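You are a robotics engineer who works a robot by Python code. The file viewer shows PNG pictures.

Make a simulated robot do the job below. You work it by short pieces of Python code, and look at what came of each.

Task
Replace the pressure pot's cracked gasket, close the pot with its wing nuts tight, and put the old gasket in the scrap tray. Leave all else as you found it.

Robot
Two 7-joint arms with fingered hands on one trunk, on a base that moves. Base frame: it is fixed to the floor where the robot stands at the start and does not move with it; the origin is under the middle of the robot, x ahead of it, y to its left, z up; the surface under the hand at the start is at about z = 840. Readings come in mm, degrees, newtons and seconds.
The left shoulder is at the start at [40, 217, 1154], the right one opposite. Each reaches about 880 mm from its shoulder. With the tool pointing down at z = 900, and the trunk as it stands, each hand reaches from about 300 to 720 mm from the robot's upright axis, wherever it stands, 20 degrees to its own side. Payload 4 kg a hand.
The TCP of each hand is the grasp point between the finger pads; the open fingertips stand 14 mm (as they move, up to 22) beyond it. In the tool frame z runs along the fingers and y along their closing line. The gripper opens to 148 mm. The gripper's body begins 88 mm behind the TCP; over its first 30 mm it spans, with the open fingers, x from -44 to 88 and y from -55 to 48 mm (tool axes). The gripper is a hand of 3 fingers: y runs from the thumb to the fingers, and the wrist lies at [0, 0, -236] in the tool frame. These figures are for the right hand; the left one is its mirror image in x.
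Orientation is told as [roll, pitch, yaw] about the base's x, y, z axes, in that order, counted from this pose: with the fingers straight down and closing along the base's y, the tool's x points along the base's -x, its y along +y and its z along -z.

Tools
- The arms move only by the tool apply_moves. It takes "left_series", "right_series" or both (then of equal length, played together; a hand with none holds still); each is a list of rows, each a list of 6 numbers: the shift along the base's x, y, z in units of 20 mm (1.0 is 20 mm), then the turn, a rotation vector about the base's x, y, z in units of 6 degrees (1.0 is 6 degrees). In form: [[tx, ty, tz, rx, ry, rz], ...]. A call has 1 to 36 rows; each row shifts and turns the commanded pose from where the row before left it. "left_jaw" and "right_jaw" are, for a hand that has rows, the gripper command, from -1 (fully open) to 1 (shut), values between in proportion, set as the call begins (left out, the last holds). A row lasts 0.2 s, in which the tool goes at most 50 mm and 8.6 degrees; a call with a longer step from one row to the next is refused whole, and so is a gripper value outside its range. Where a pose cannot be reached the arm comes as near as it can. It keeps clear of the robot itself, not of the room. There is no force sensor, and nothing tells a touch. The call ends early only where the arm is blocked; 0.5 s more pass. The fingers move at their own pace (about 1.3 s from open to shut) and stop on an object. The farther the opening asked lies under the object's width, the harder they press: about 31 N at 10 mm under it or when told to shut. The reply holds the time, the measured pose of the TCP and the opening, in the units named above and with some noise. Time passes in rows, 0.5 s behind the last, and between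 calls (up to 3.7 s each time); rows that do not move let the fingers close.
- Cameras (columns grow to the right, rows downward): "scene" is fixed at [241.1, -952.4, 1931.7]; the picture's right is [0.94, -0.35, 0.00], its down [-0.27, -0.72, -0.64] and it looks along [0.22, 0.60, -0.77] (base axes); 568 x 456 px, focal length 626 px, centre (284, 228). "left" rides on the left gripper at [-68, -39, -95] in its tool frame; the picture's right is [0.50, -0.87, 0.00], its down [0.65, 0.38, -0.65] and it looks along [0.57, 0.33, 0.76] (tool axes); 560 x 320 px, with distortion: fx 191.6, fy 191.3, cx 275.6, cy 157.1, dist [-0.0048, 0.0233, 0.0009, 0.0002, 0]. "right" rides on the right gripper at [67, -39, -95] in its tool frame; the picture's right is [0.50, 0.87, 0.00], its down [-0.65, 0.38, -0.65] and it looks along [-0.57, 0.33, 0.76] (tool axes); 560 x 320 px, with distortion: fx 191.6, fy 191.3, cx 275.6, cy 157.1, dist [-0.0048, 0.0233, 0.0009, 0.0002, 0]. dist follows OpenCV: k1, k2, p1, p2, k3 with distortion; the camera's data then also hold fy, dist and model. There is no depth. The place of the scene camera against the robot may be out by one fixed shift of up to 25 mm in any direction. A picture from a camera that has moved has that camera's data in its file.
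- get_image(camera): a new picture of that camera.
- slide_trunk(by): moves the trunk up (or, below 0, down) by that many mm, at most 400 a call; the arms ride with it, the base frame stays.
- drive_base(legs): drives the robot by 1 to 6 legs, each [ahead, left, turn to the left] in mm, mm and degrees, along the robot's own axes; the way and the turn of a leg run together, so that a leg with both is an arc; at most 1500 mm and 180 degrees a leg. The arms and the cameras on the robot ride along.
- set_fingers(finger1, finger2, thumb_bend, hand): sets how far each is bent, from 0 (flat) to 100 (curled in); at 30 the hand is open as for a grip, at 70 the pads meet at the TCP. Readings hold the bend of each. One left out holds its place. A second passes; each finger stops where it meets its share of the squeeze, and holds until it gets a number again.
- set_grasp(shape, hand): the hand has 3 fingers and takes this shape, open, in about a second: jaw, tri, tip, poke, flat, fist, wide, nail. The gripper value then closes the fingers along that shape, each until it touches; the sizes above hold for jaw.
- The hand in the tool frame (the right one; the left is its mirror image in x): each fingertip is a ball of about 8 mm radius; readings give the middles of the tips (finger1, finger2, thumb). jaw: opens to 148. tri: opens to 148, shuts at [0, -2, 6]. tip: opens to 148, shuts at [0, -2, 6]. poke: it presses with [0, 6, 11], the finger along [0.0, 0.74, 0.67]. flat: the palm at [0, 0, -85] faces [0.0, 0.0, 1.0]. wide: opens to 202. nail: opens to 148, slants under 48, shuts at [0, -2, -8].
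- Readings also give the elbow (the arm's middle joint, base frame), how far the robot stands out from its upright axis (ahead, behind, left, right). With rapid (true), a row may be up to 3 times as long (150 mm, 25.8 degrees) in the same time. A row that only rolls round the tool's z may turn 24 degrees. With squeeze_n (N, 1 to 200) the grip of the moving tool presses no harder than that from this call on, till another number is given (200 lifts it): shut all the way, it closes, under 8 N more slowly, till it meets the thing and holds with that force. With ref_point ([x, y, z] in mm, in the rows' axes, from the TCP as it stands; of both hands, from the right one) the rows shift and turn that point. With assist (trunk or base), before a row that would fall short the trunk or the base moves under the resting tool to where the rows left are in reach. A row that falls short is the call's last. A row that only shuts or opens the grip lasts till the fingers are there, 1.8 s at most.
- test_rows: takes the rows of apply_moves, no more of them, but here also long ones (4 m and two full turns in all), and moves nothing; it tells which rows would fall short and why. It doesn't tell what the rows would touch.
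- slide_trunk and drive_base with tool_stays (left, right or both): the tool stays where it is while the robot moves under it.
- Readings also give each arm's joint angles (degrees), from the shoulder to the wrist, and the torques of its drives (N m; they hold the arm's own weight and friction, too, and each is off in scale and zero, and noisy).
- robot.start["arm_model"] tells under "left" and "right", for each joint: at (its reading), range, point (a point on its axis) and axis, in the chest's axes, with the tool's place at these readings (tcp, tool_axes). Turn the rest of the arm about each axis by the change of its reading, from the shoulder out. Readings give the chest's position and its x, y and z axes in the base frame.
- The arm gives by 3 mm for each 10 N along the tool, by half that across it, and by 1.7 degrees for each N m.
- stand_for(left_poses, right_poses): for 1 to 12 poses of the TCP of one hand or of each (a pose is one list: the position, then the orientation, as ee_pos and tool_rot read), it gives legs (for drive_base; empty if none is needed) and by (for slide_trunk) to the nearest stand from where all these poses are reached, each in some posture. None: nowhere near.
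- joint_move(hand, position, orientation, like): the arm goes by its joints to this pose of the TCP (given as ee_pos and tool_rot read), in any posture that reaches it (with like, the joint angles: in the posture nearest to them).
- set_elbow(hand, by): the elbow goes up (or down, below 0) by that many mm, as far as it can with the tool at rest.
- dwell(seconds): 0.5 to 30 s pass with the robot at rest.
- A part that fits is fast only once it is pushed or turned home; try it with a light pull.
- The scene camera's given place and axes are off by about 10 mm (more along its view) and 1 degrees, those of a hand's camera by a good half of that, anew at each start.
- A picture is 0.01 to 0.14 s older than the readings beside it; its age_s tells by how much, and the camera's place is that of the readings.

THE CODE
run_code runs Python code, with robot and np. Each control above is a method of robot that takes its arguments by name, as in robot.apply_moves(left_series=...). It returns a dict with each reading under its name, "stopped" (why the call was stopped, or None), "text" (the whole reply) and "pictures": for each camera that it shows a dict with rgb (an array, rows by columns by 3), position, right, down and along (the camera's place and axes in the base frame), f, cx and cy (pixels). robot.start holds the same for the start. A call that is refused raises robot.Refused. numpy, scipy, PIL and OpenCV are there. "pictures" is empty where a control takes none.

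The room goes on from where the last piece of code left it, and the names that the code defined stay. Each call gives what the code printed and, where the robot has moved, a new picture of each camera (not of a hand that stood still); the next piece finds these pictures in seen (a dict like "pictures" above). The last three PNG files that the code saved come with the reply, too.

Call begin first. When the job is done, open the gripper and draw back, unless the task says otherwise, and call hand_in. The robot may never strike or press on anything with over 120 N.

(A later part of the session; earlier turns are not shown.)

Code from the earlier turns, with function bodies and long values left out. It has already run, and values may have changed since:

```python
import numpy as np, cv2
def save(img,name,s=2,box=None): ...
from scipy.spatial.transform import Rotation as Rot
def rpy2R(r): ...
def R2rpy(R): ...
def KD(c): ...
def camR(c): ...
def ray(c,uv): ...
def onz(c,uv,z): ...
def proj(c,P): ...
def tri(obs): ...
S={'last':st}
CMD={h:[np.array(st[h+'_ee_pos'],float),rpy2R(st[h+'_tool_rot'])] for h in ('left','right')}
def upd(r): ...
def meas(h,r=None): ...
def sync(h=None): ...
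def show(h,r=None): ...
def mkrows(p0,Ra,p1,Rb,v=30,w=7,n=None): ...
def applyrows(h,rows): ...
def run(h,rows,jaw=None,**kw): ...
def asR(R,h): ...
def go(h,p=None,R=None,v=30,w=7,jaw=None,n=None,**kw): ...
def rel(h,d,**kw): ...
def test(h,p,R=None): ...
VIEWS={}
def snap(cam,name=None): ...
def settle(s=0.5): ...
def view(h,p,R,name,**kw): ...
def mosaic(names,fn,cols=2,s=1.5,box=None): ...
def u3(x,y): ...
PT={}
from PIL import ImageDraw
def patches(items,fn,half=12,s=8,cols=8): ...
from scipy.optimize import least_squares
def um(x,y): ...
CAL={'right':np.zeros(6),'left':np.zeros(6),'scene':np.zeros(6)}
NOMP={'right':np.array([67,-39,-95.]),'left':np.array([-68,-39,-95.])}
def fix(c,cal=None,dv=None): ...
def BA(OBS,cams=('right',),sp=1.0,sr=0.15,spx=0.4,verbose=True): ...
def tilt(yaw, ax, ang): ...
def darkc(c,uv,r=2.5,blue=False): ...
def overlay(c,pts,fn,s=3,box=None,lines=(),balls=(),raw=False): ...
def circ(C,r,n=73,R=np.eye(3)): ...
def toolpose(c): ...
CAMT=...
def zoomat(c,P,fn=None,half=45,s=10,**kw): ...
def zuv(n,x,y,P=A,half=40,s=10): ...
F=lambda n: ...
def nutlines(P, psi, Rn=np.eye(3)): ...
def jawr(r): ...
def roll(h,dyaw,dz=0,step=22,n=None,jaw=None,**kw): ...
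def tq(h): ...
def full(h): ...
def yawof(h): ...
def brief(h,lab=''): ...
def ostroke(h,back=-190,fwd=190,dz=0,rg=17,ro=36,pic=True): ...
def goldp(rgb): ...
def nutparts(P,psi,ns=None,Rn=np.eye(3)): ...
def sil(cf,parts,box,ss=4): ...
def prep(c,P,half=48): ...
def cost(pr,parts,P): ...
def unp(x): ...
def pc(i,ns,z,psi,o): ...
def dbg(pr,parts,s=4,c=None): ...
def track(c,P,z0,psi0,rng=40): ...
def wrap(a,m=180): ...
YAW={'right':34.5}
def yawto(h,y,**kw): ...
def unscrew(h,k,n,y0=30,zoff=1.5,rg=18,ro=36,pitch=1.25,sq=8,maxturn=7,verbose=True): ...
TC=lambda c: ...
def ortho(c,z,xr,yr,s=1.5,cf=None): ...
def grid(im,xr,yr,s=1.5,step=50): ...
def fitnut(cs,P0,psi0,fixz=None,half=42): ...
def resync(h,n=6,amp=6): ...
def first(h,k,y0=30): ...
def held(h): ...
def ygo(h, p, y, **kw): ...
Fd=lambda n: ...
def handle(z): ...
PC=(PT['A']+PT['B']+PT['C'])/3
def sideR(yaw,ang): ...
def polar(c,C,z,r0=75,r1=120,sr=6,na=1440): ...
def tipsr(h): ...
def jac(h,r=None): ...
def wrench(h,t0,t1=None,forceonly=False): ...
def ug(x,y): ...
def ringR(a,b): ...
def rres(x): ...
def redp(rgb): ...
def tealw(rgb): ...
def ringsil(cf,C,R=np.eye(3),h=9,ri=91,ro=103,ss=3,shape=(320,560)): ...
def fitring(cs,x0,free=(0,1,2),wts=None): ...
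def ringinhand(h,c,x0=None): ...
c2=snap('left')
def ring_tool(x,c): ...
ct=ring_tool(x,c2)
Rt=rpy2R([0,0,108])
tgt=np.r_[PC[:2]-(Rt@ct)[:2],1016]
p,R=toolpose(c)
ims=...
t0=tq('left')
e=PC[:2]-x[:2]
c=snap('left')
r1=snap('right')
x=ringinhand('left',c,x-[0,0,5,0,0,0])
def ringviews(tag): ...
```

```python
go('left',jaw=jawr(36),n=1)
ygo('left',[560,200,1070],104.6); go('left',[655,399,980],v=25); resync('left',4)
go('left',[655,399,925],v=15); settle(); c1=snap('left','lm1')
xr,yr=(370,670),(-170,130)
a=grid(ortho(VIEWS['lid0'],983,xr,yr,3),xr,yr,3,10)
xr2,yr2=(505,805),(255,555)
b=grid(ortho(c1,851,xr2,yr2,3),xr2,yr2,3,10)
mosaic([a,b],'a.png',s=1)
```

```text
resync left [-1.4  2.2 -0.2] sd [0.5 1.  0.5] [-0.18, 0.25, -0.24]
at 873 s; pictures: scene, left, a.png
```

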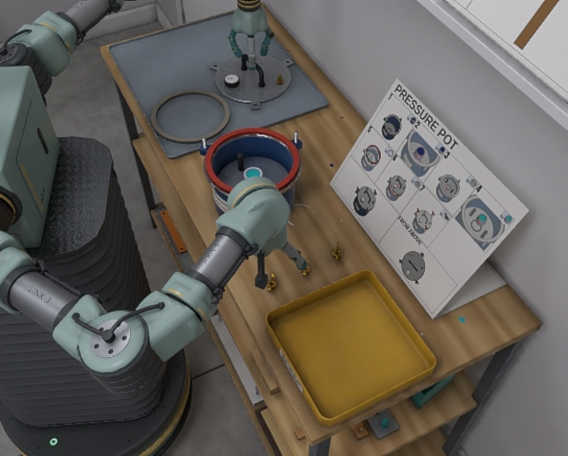

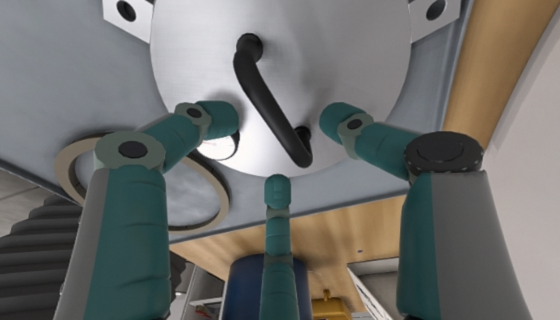

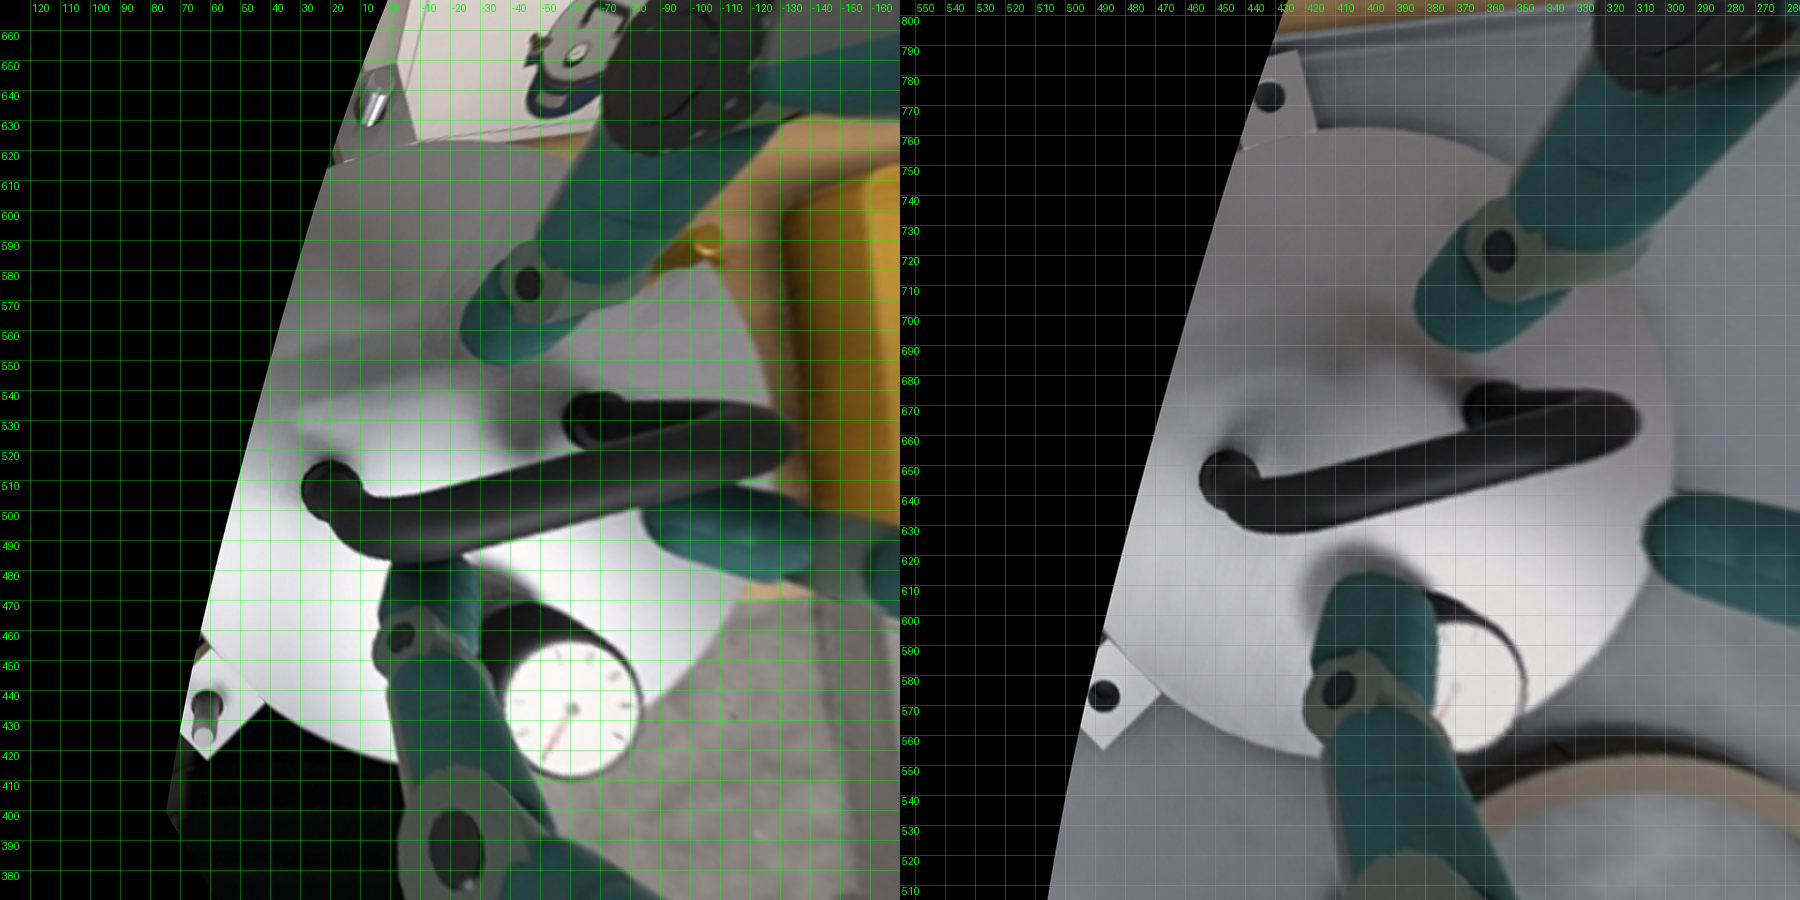

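```python
from scipy.ndimage import map_coordinates, gaussian_filter
LD=dict(R=105.,ew=13.,eo=132.5,hr=5.5,hc=119.3)
def lidmodel(L=None):
    L=L or LD; P=[];T=[];K=[]
    for a in np.arange(0,360,2.5):
        if abs(wrap(a,120))<9.5: continue
        t=np.radians(a); P.append([L['R']*np.cos(t),L['R']*np.sin(t),0]); T.append([-np.sin(t),np.cos(t),0]); K.append('rim')
    for k in range(3):
        Rk=Rot.from_euler('z',120*k,degrees=True).as_matrix()
        for s in (1,-1):
            for r in np.linspace(108,L['eo']-2,7): P.append(Rk@[r,s*L['ew'],0]); T.append(Rk@[1,0,0]); K.append('side')
        for y in np.linspace(-10,10,7): P.append(Rk@[L['eo'],y,0]); T.append(Rk@[0,1,0]); K.append('end')
        for t in np.radians(np.arange(0,360,20)): P.append(Rk@[L['hc']+L['hr']*np.cos(t),L['hr']*np.sin(t),0]); T.append(Rk@[-np.sin(t),np.cos(t),0]); K.append('hole')
    return np.array(P),np.array(T),np.array(K)
def lidR(x): return Rot.from_rotvec([x[3],x[4],0],degrees=True).as_matrix()@Rot.from_euler('z',x[5],degrees=True).as_matrix()
def fingermask(c):
    a=c['rgb'].astype(float); teal=(((a[...,1]-a[...,0])>8)&((a[...,1]-a[...,2])>-10)).astype(np.uint8)
    m=cv2.dilate(teal,np.ones((9,9),np.uint8))>0
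    if c['cam']=='left': m[138:,:215]=True; m[138:,318:]=True; m[165:,300:]=True
    return m
def fitlid(c,x0,free=(0,1,2,3,4,5),dims=False,holes=True,cf=None):
    cf=cf or fix(c); g=np.sqrt(c['rgb'].astype(float)); G=[gaussian_filter(g[...,i],0.6) for i in range(3)]; mk=fingermask(c)
    x=np.array(x0,float); L=dict(LD); free=list(free); dk=['R','ew','eo','hr'] if dims else []
    for rng in (7,5,3,2,2):
        P,T,K=lidmodel(L); W=x[:3]+P@lidR(x).T; uv=proj(cf,W); t=proj(cf,W+T@lidR(x).T*0.3)-uv; t/=np.linalg.norm(t,axis=1)[:,None]; n=np.c_[-t[:,1],t[:,0]]
        ok=(uv[:,0]>3)&(uv[:,0]<556)&(uv[:,1]>2)&(uv[:,1]<317)&((W-cf['position'])@cf['along']>10)
        ok[ok]&=~mk[uv[ok,1].astype(int),uv[ok,0].astype(int)]
        if not holes or rng>5: ok&=K!='hole'
        s=np.arange(-rng-.5,rng+.6,.25); Q=uv[ok,None]+s[None,:,None]*n[ok,None]
        pr=np.array([map_coordinates(q,[Q[...,1],Q[...,0]],order=1,mode='nearest') for q in G]); gr=np.sqrt(((pr[...,4:]-pr[...,:-4])**2).sum(0)); sm=s[2:-2]
        j=(gr*np.exp(-(sm/(1.3*rng))**2)).argmax(1); st_=gr[np.arange(len(j)),j]; tg=uv[ok]+sm[j][:,None]*n[ok]; wt=np.clip(st_/1.0,0,1)
        def res(y):
            xx=x.copy(); xx[free]=y[:len(free)]; LL=dict(L); LL.update(zip(dk,y[len(free):]))
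            return np.r_[wt*((proj(cf,xx[:3]+lidmodel(LL)[0][ok]@lidR(xx).T if dk else xx[:3]+P[ok]@lidR(xx).T)-tg)*n[ok]).sum(1)]
        so=least_squares(res,np.r_[x[free],[L[k] for k in dk]],loss='cauchy',f_scale=0.5); x[free]=so.x[:len(free)]; L.update(zip(dk,so.x[len(free):]))
    sd=np.sqrt(np.diag(np.linalg.pinv(so.jac.T@so.jac)))*0.4
    return x,np.median(np.abs(so.fun)),sd,L
def lidov(c,x,s=2,box=None):
    cf=fix(c); P,_,_=lidmodel(); im=overlay(c,[],None,s,box); d=ImageDraw.Draw(im); b=box or (0,0)
    for u in proj(cf,x[:3]+P@lidR(x).T): X,Y=(u[0]-b[0]+.5)*s-.5,(u[1]-b[1]+.5)*s-.5; d.ellipse([X-1,Y-1,X+1,Y+1],fill=(0,255,0))
    return np.array(im)
xm,e,sd,L=fitlid(VIEWS['lm1'],[657,402,851,0,0,14.6],dims=True); print(xm,e,sd,L)
xm2,e,sd,L2=fitlid(VIEWS['lidmat'],xm,dims=True); print(xm2,e,sd,L2)
for k in ('R','ew','eo','hr'): LD[k]=(L[k]+L2[k])/2
x0_,e,sd,_=fitlid(VIEWS['lid0'],[PC[0],PC[1],983,0,0,14.6],holes=False); print('lid0',x0_,e,sd)
xu,e,sd,_=fitlid(VIEWS['lidup'],[PC[0],PC[1],1012,0,0,14.6]); print('lidup',xu,e,sd,VIEWS['lidup']['tp'])
mosaic([lidov(VIEWS[n],x,2,(40,0,540,210)) for n,x in (('lm1',xm),('lidmat',xm2),('lid0',x0_),('lidup',xu))],'a.png',s=0.95)
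```

```text
[652.3 381.9 800.4  -0.7  -0.1  14.6] 0.02598765373707191 [0.6 1.2 2.6 0.4 0.4 0.1 1.6 1.  2.1 0.9] {'R': np.float64(137.95042535870732), 'ew': np.float64(18.780361778367514), 'eo': np.float64(173.20906616458348), 'hr': np.float64(6.19679100213729), 'hc': 119.3}
[646.9 370.4 780.7  -1.7  -2.3  14.6] 0.03974600479171196 [1.5 1.3 2.3 0.9 1.4 0.5 1.7 1.2 2.1 1. ] {'R': np.float64(118.72048892466337), 'ew': np.float64(14.011146989672541), 'eo': np.float64(147.58745917621695), 'hr': np.float64(6.163867209829709), 'hc': 119.3}
lid0 [515.1 -19.4 982.2  -1.6  -3.   15.6] 0.1705837198281675 [2.5 0.6 0.3 0.5 1.2 0.1]
lidup [ 519.8  -25.4 1010.7    0.5    1.5   15.1] 0.11698415195463333 [0.5 0.2 0.2 0.2 0.3 0.1] [ 517.   -25.4 1054.3]
at 873 s; pictures: a.png
```

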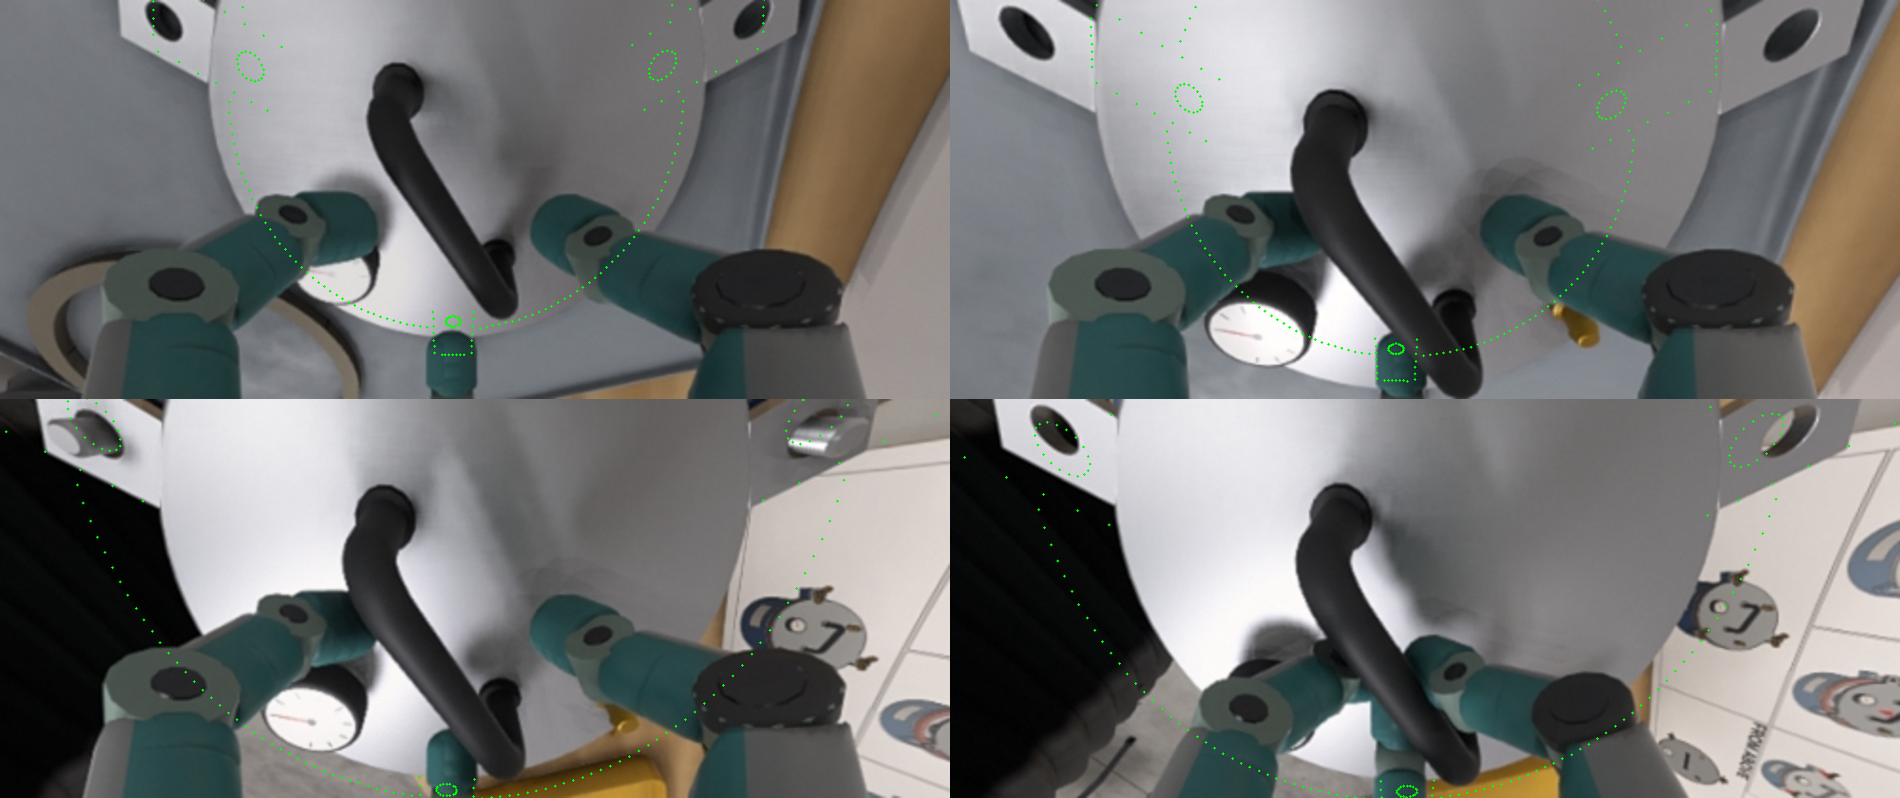

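```python
LD.update(R=105.,ew=13.,eo=132.5,hr=5.5)
xm,e,sd,L=fitlid(VIEWS['lm1'],[657,402,851,0,0,14.6]); print(xm,e,sd)
xm,e,sd,L=fitlid(VIEWS['lm1'],xm,free=(0,1,5),dims=True); print(xm,e,L)
xm2,e,sd,L2=fitlid(VIEWS['lidmat'],xm); print(xm2,e,sd)
xm2,e,sd,L2=fitlid(VIEWS['lidmat'],xm2,free=(0,1,5),dims=True); print(xm2,e,L2)
for k in ('R','ew','eo','hr'): LD[k]=float(L[k]+L2[k])/2
x0_,e,sd,_=fitlid(VIEWS['lid0'],[PC[0],PC[1],983,0,0,14.6],holes=False); print('lid0',x0_,e,sd)
xu,e,sd,_=fitlid(VIEWS['lidup'],[PC[0],PC[1],1012,0,0,14.6]); print('lidup',xu,e,sd,VIEWS['lidup']['tp'])
mosaic([lidov(VIEWS[n],x,2,(40,0,540,210)) for n,x in (('lm1',xm),('lidmat',xm2),('lid0',x0_),('lidup',xu))],'a.png',s=0.95)
```

```text
[657.  402.5 851.7  -0.2  -0.2  14.6] 0.23324308457786386 [0.5 0.1 0.1 0.2 0.4 0.1]
[657.  402.3 851.7  -0.2  -0.2  14.6] 0.2149947020463297 {'R': np.float64(105.12678804365466), 'ew': np.float64(12.869720952578039), 'eo': np.float64(132.1719912594952), 'hr': np.float64(5.192720592743485), 'hc': 119.3}
[657.5 399.9 853.1  -0.3  -0.7  14.8] 0.2609421443912009 [0.3 0.1 0.1 0.1 0.2 0. ]
[657.4 399.9 853.1  -0.3  -0.7  14.8] 0.22765284780019246 {'R': np.float64(105.17065945663192), 'ew': np.float64(12.880018069057897), 'eo': np.float64(132.1620791599037), 'hr': np.float64(5.215279964399255), 'hc': 119.3}
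lid0 [518.1 -23.4 982.7   0.2  -0.2  14.8] 0.22142122162460623 [0.4 0.1 0.1 0.1 0.2 0.1]
lidup [ 519.7  -21.7 1014.8   -0.4   -1.4   14.7] 0.24844355105988933 [0.3 0.1 0.1 0.1 0.2 0. ] [ 517.   -25.4 1054.3]
at 873 s; pictures: a.png
```

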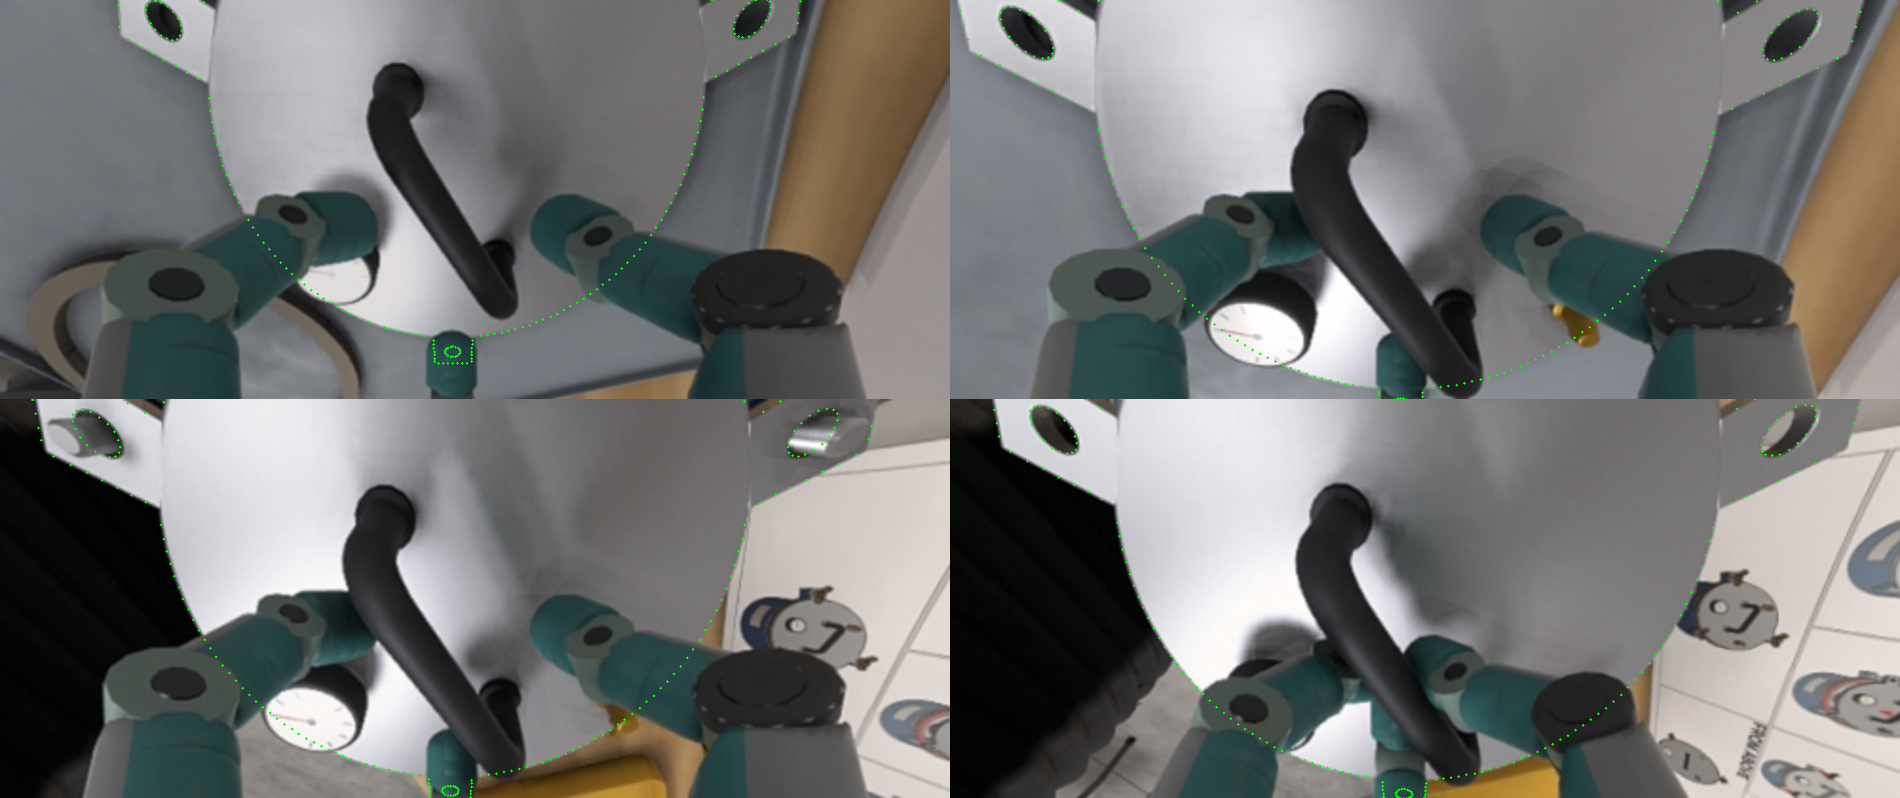

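```python
A=PT['A'].copy()
def campose(h,campos,R): return np.array(campos,float)-R@(NOMP[h]+CAMT[h]@CAL[h][:3])
sync('right'); YAW['right']=42.
go('right',[450,-290,1080],[0,0,42],jaw=jawr(12))
Rv=sideR(235,-14); pv=campose('right',[A[0],A[1],1160],Rv); print(pv)
print(test('right',[450,-250,1080],[0,0,140])[:200])
ygo('right',[460,-240,1080],235); show('right')
print(test('right',pv,Rv)[:300])
go('right',pv,Rv,v=15); settle(); show('right'); cA0=snap('right','overA')
print(fix(cA0)['position'])
overlay(cA0,[A,PT['B'],PT['C']],'a.png',3,lines=[circ([PC[0],PC[1],975],103)])
```

```text
[ 471.2 -191.2 1046.1]
every row is in reach
right fingertips at the last pose, as now bent (base frame): [[461.0, -281.0, 1074.0], [420.0, -247.0, 1074.0], [476.0, -221.0, 1074.0]]
right t 882.8 pos [458.3, -241.0, 1079.6] rot [-0.2, -0.2, -125.0] w 8.8 bend [68.0, 68.0, 68.0] q [120.4, 24.4, -107.4, 90.3, -95.6, 104.7, -132.6] | cmd [ 460. -240. 1080.] [   0.    0. -125.]
every row is in reach
right fingertips at the last pose, as now bent (base frame): [[480.0, -187.0, 1043.0], [469.0, -203.0, 1039.0], [460.0, -185.0, 1042.0]]
right t 884.7 pos [468.8, -193.2, 1045.7] rot [-7.3, 11.7, -125.7] w 8.8 bend [68.0, 68.0, 68.0] q [110.6, 26.7, -99.5, 91.7, -91.3, 94.1, -126.3] | cmd [ 471.2 -191.2 1046.1] [  -7.1   12.1 -125.8]
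[ 485.2 -142.7 1158.5]
at 885 s; pictures: scene, right, a.png
```

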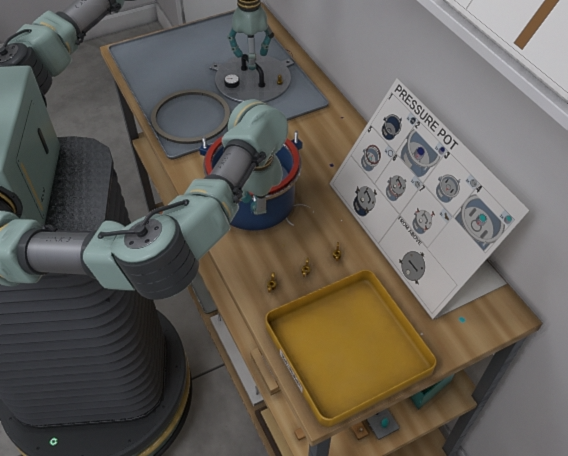

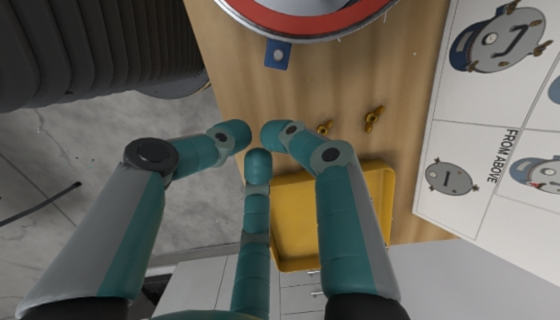

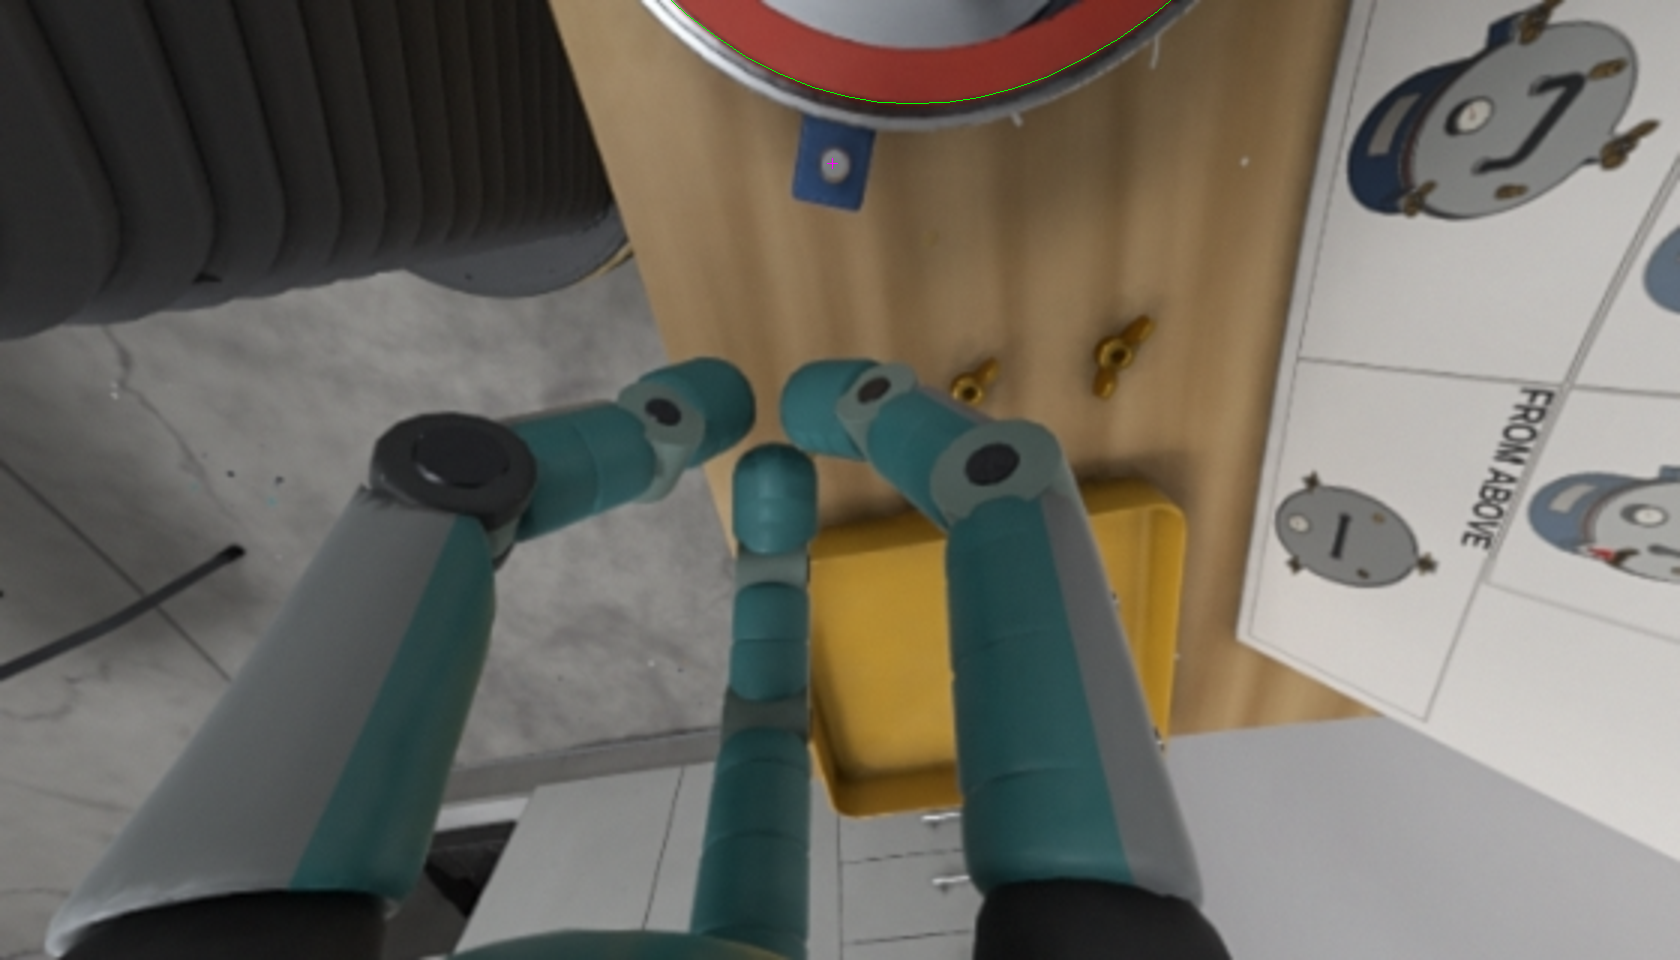

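```python
def lidinhand(c,x0,lab=''):
    x,e,sd,_=fitlid(c,x0); p,R=toolpose(c); ct=(x[:3]-p)@R; Rl=R.T@lidR(x)
    print(lab,'lid',x,'res %.2f'%e,'in tool',ct,'cmd-based',CMD['left'][0]+CMD['left'][1]@ct)
    return x,ct,Rl
def lidpred(ct,Rl):
    p,R=CMD['left']; Rw=R@Rl; n=Rw[:,2]; ax=np.cross([0,0,1],n); rv=ax/max(np.linalg.norm(ax),1e-9)*np.degrees(np.arcsin(np.linalg.norm(ax)))
    Rz=Rot.from_rotvec(rv,degrees=True).as_matrix().T@Rw
    return np.r_[p+R@ct,rv[:2],np.degrees(np.arctan2(Rz[1,0],Rz[0,0]))]
go('left',[657,401,894],[0,0,104.6],v=8); settle(); c=snap('left'); x,ct,Rl=lidinhand(c,xm,'open')
go('left',jaw=1,n=1,squeeze_n=15); settle(); brief('left','grip'); c=snap('left'); x,ct,Rl=lidinhand(c,x,'grip')
rel('left',[0,0,12],n=4); settle(); c=snap('left'); x,ct,Rl=lidinhand(c,lidpred(ct,Rl),'up'); brief('left')
go('left',[640,385,960],v=10); settle(); c=snap('left'); x,ct,Rl=lidinhand(c,lidpred(ct,Rl),'up'); brief('left')
save(lidov(c,x,2),'a.png',1)
```

```text
open lid [656.5 402.2 852.9  -0.2  -0.4  14.5] res 0.23 in tool [-1.3 -0.8 41.4] cmd-based [657.4 402.5 852.6]
grip t 890.5 d [ 0.1 -1.8 -0.5] z 894.0 yaw 104.6 w 0.0 tips [-5.9  4.1  4.9  5.8  4.1  5.7 -1.  -6.3  6. ] q7 -0.2 tq [17.57, -1.78, 5.95, -0.96, -0.22, 0.05, -0.07]
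grip lid [658.8 402.3 854.6  -0.1  -1.1  14.4] res 0.06 in tool [-0.8 -2.8 39.5] cmd-based [659.5 402.5 854.5]
up lid [660.2 402.2 865.4  -0.1  -1.1  14.6] res 0.04 in tool [-0.8 -3.  39.4] cmd-based [659.7 402.5 866.6]
 t 893.0 d [-0.2 -1.3 -1.5] z 906.0 yaw 104.6 w 0.0 tips [-5.9  4.1  4.9  5.8  4.1  5.7 -1.  -6.3  6. ] q7 -0.9 tq [17.37, -1.73, 5.83, -1.2, -0.14, 0.09, -0.19]
up lid [642.6 385.1 920.4  -0.1  -1.3  14.5] res 0.24 in tool [-0.7 -3.3 39.3] cmd-based [643.  386.5 920.7]
 t 895.2 d [-0.9 -1.7 -1.3] z 960.0 yaw 104.6 w 0.0 tips [-5.9  4.1  4.9  5.8  4.1  5.7 -1.  -6.3  6. ] q7 1.3 tq [17.04, -4.33, 6.86, -1.59, -0.17, -0.02, -0.16]
at 895 s; pictures: scene, left, a.png
```

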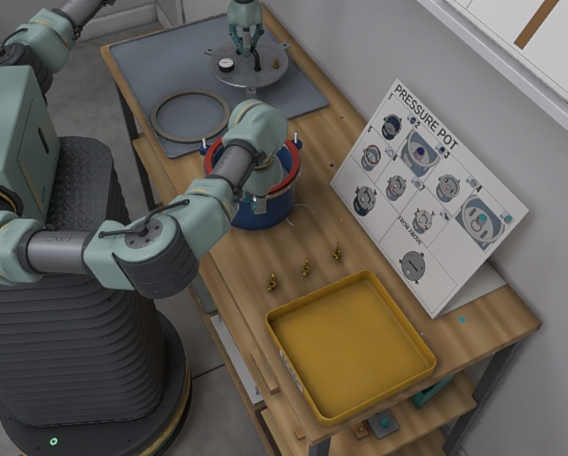

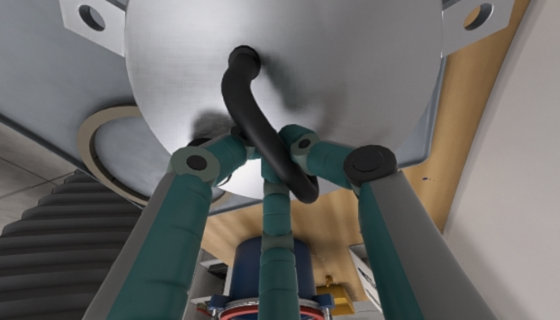

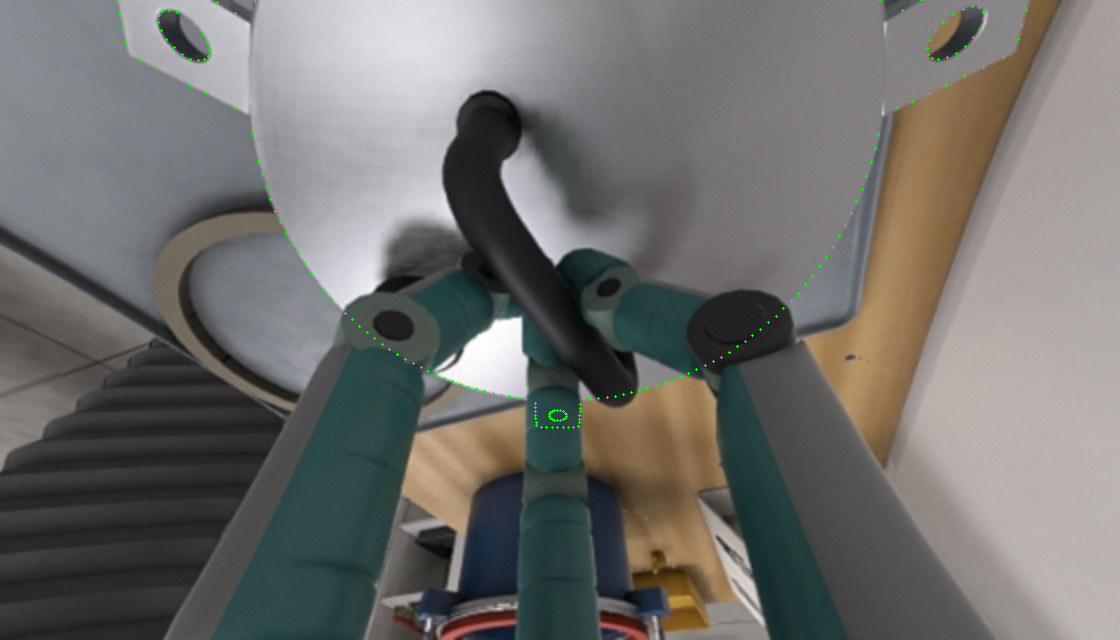

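```python
LT=np.array([518.6,-24.3]); LY=14.7
def lidcmd(z,ct,Rl,off=(0,0),dyaw=0):
    R=Rot.from_euler('z',LY+dyaw,degrees=True).as_matrix()@Rl.T
    return np.r_[LT+off,z]-R@ct,R
go('left',[570,230,1065],v=16)
p,R=lidcmd(1022,ct,Rl); go('left',p,R,v=14); settle(1); c=snap('left'); x,ct,Rl=lidinhand(c,lidpred(ct,Rl),'hover'); brief('left')
p,R=lidcmd(1010,ct,Rl); go('left',p,R,v=4); settle(1); c=snap('left'); x,ct,Rl=lidinhand(c,lidpred(ct,Rl),'hover'); brief('left')
cr=snap('right')
def holeview(cr,s=14,half=22):
    u,v=proj(fix(cA0),A)[0]; return np.array(overlay(cr,[],None,s,(int(u-half),int(v-half),int(u+half),int(v+half))))
mosaic([holeview(cA0),holeview(cr)],'a.png',s=1); save(lidov(c,x,2),'b.png',1)
```

```text
hover lid [ 519.8  -26.5 1021.3    0.3   -1.5   14.4] res 0.24 in tool [-0.5 -4.7 39.1] cmd-based [ 520.   -24.2 1022.2]
 t 904.5 d [-0.5 -2.4 -1.8] z 1061.4 yaw 104.4 w 0.0 tips [-5.8  4.5  5.3  5.8  4.1  5.7 -1.  -6.3  6. ] q7 58.6 tq [20.46, 0.3, 6.8, -2.28, -0.06, 0.01, -0.23]
hover lid [ 518.3  -24.2 1008.6    0.    -0.9   14.5] res 0.24 in tool [-0.6 -4.8 38.9] cmd-based [ 518.8  -24.2 1010.2]
 t 906.8 d [-0.4 -2.3 -0. ] z 1049.2 yaw 104.6 w 0.0 tips [-5.8  4.5  5.3  5.8  4.1  5.7 -1.  -6.3  6. ] q7 58.8 tq [20.22, 0.6, 6.77, -2.33, 0.01, 0.08, -0.15]
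at 907 s; pictures: scene, left, a.png, b.png
```

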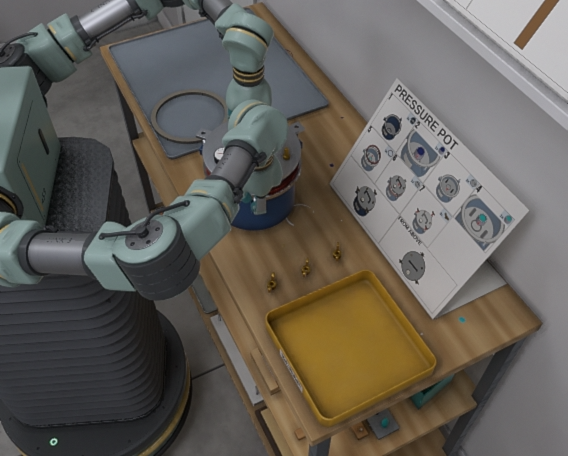

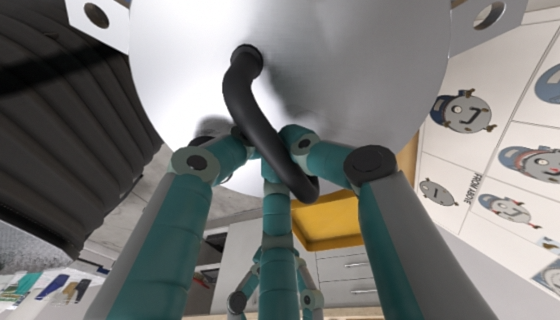

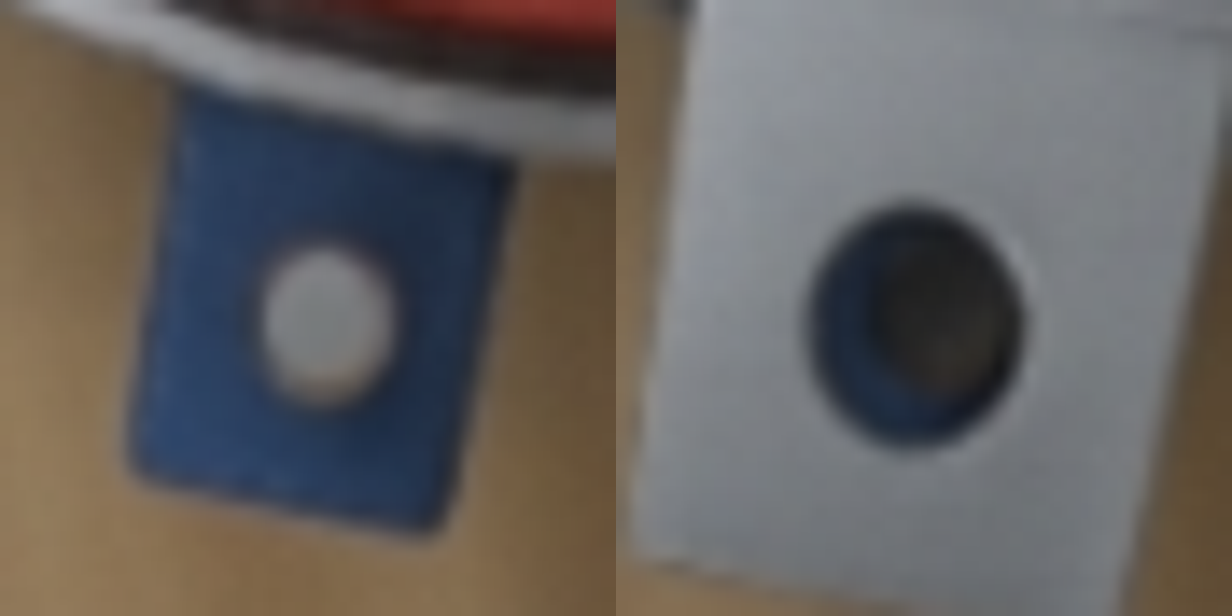

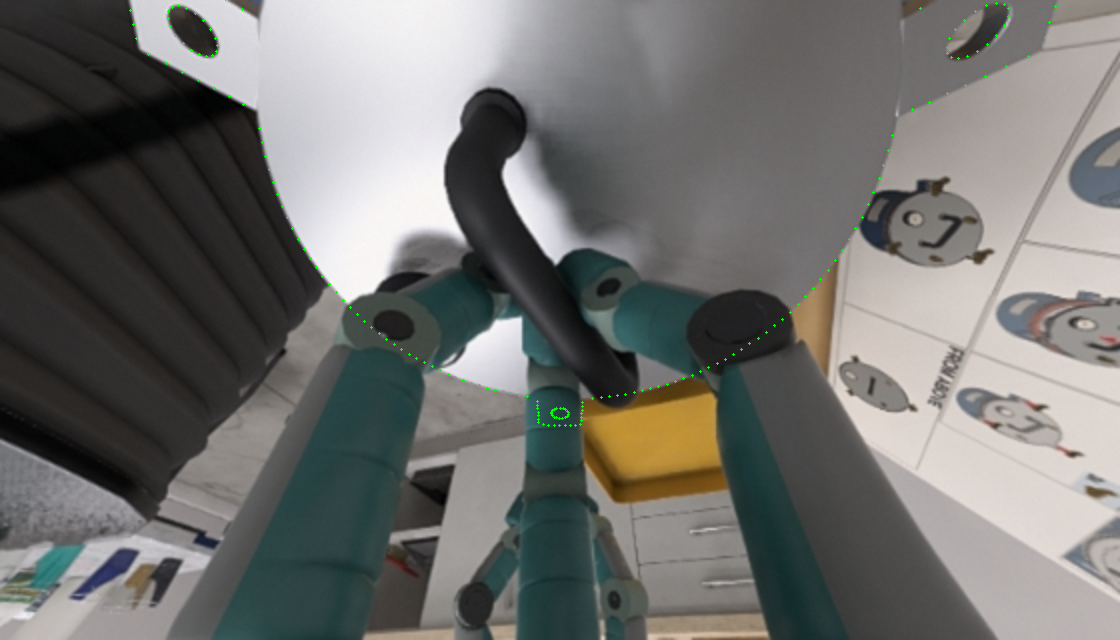

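```python
OFF=np.array([1.0,0.2]); hv=[]; lv=[]
p,R=lidcmd(1006,ct,Rl,OFF); go('left',p,R,n=2); settle(); t0=tq('left')
for z in (1006,1003.5,1001,998):
    p,R=lidcmd(z,ct,Rl,OFF); go('left',p,R,n=2); settle(); c=snap('left'); x,ct2,Rl2=lidinhand(c,lidpred(ct,Rl),'z%.1f'%z); w=wrench('left',t0,forceonly=True); print('   F',w)
    hv.append(holeview(snap('right'),10)); lv.append(np.hstack([c['rgb'][0:50,55:135],c['rgb'][0:50,445:535]]))
    if w[2]>3 or np.abs(ct2-ct).max()>1.5: break
mosaic(hv,'a.png',s=1,cols=4); mosaic(lv,'b.png',s=5,cols=2)
```

```text
z1006.0 lid [ 520.1  -26.  1005.     0.2   -0.9   14.5] res 0.24 in tool [-0.6 -5.  38.9] cmd-based [ 519.7  -24.1 1006. ]
   F [-0.2  0.6 -0.3]
z1003.5 lid [ 520.9  -24.9 1002.2    0.2   -0.5   14.4] res 0.24 in tool [-0.5 -5.2 38.9] cmd-based [ 520.   -24.1 1003.5]
   F [-0.2 -0.4 -0.4]
z1001.0 lid [ 521.3  -24.4 1001.8    0.3   -0.5   14.4] res 0.23 in tool [-0.3 -5.6 38.9] cmd-based [ 520.4  -24.2 1001. ]
   F [ 0.2 -0.2 -1.8]
z998.0 lid [519.6 -24.9 997.5   0.4  -0.7  14.7] res 0.24 in tool [-0.5 -5.3 38.9] cmd-based [520.1 -24.  998. ]
   F [-0.2  0.2 -0.2]
at 913 s; pictures: scene, left, a.png, b.png
```

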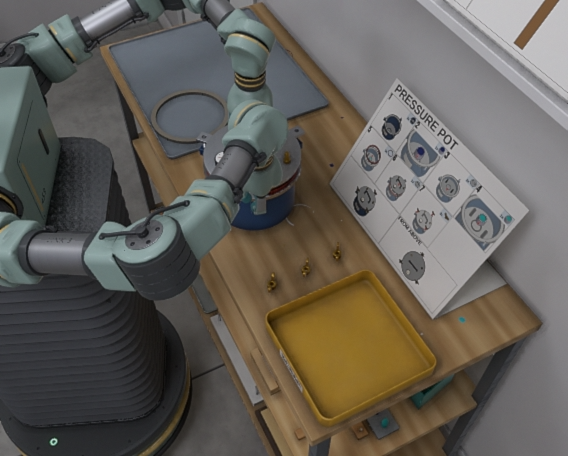

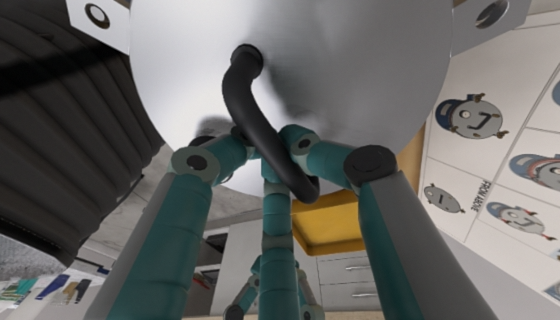

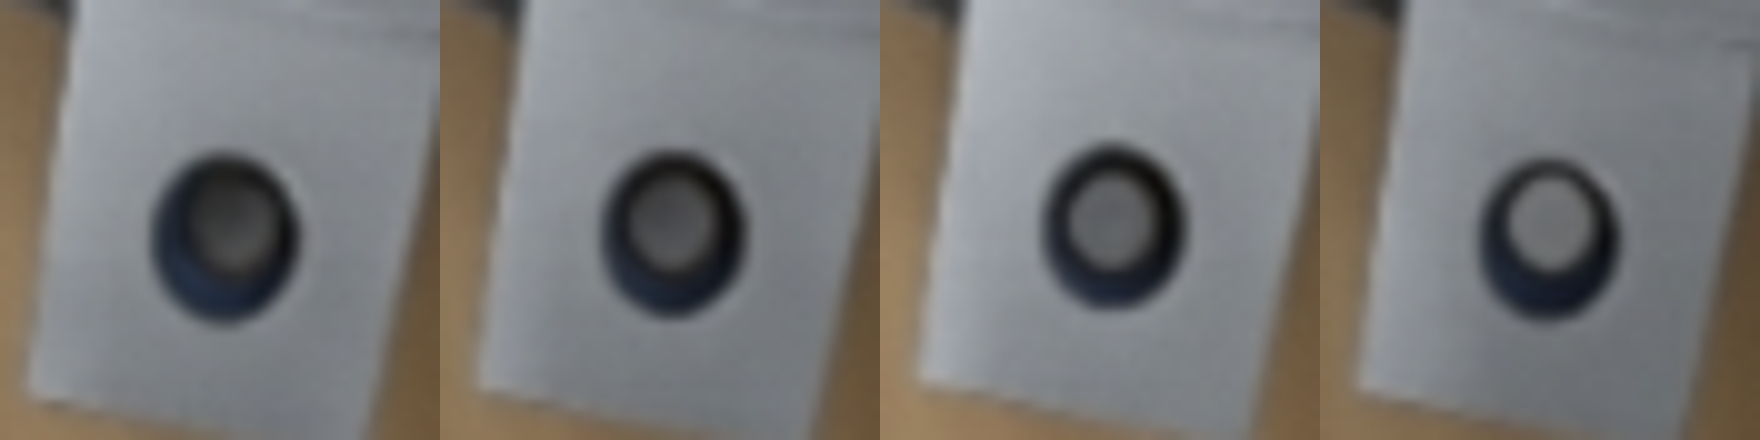

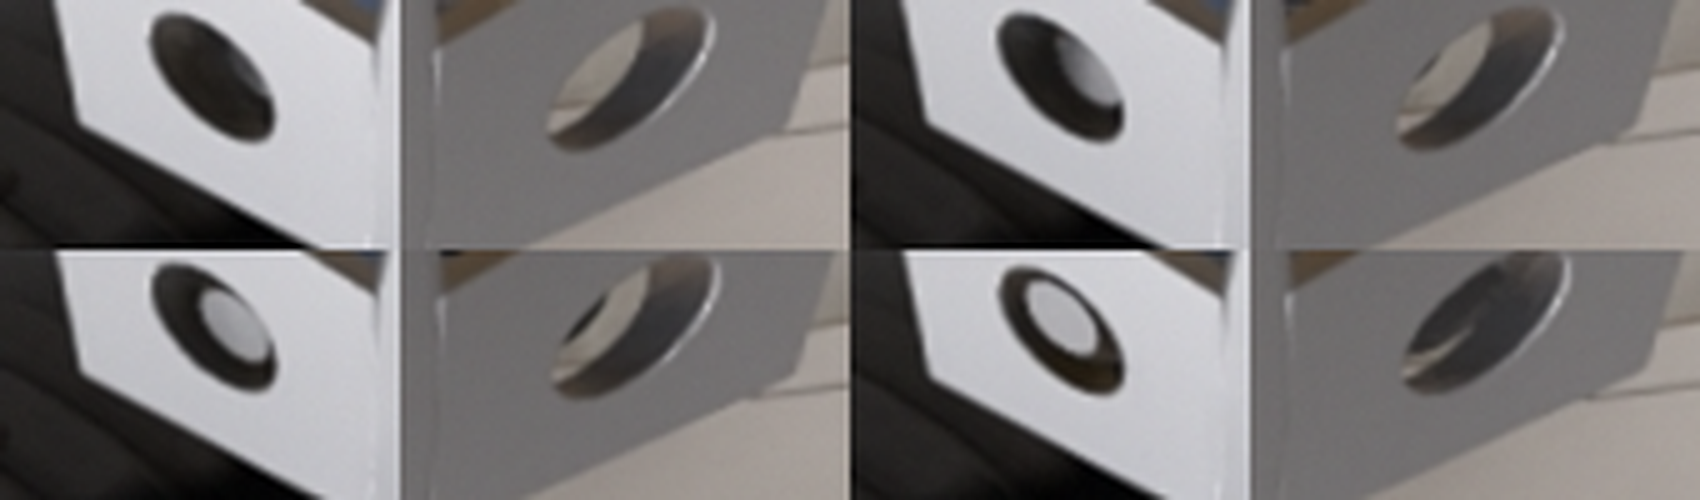

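```python
OFF=np.array([0.6,0.9]); hv=[]; lv=[]
for z in (994,990,986,983,980.5,978.5):
    p,R=lidcmd(z,ct,Rl,OFF); go('left',p,R,n=2); settle(); c=snap('left'); 
    x,e,sd,_=fitlid(c,np.r_[x[:2],max(z,983),x[3:]],holes=False); w=wrench('left',t0,forceonly=True); print(z,x,'F',w)
    hv.append(holeview(snap('right'),7)); lv.append(np.hstack([c['rgb'][0:50,55:135],c['rgb'][0:50,445:535]]))
    if w[2]>6 or np.hypot(*w[:2])>6: break
mosaic(hv,'a.png',s=1,cols=6); mosaic(lv,'b.png',s=5,cols=2)
```

```text
994 [519.  -25.2 993.8   0.3  -0.7  14.6] F [-0.3 -1.  -1.5]
990 [519.8 -24.  990.6   0.3  -0.8  14.5] F [ 0.5  0.3 -1.4]
986 [519.9 -23.8 985.    0.2  -0.7  14.5] F [ 0.2 -0.3 -1. ]
983 [518.5 -24.5 983.6  -0.2  -0.3  14.5] F [ 0.4 -1.   1.3]
980.5 [519.1 -24.7 983.4   0.   -0.   14.5] F [-1.3 -0.3  4.3]
978.5 [519.2 -25.9 983.1   0.1  -0.1  14.5] F [-1.6 -0.2  5.3]
at 920 s; pictures: scene, left, a.png, b.png
```

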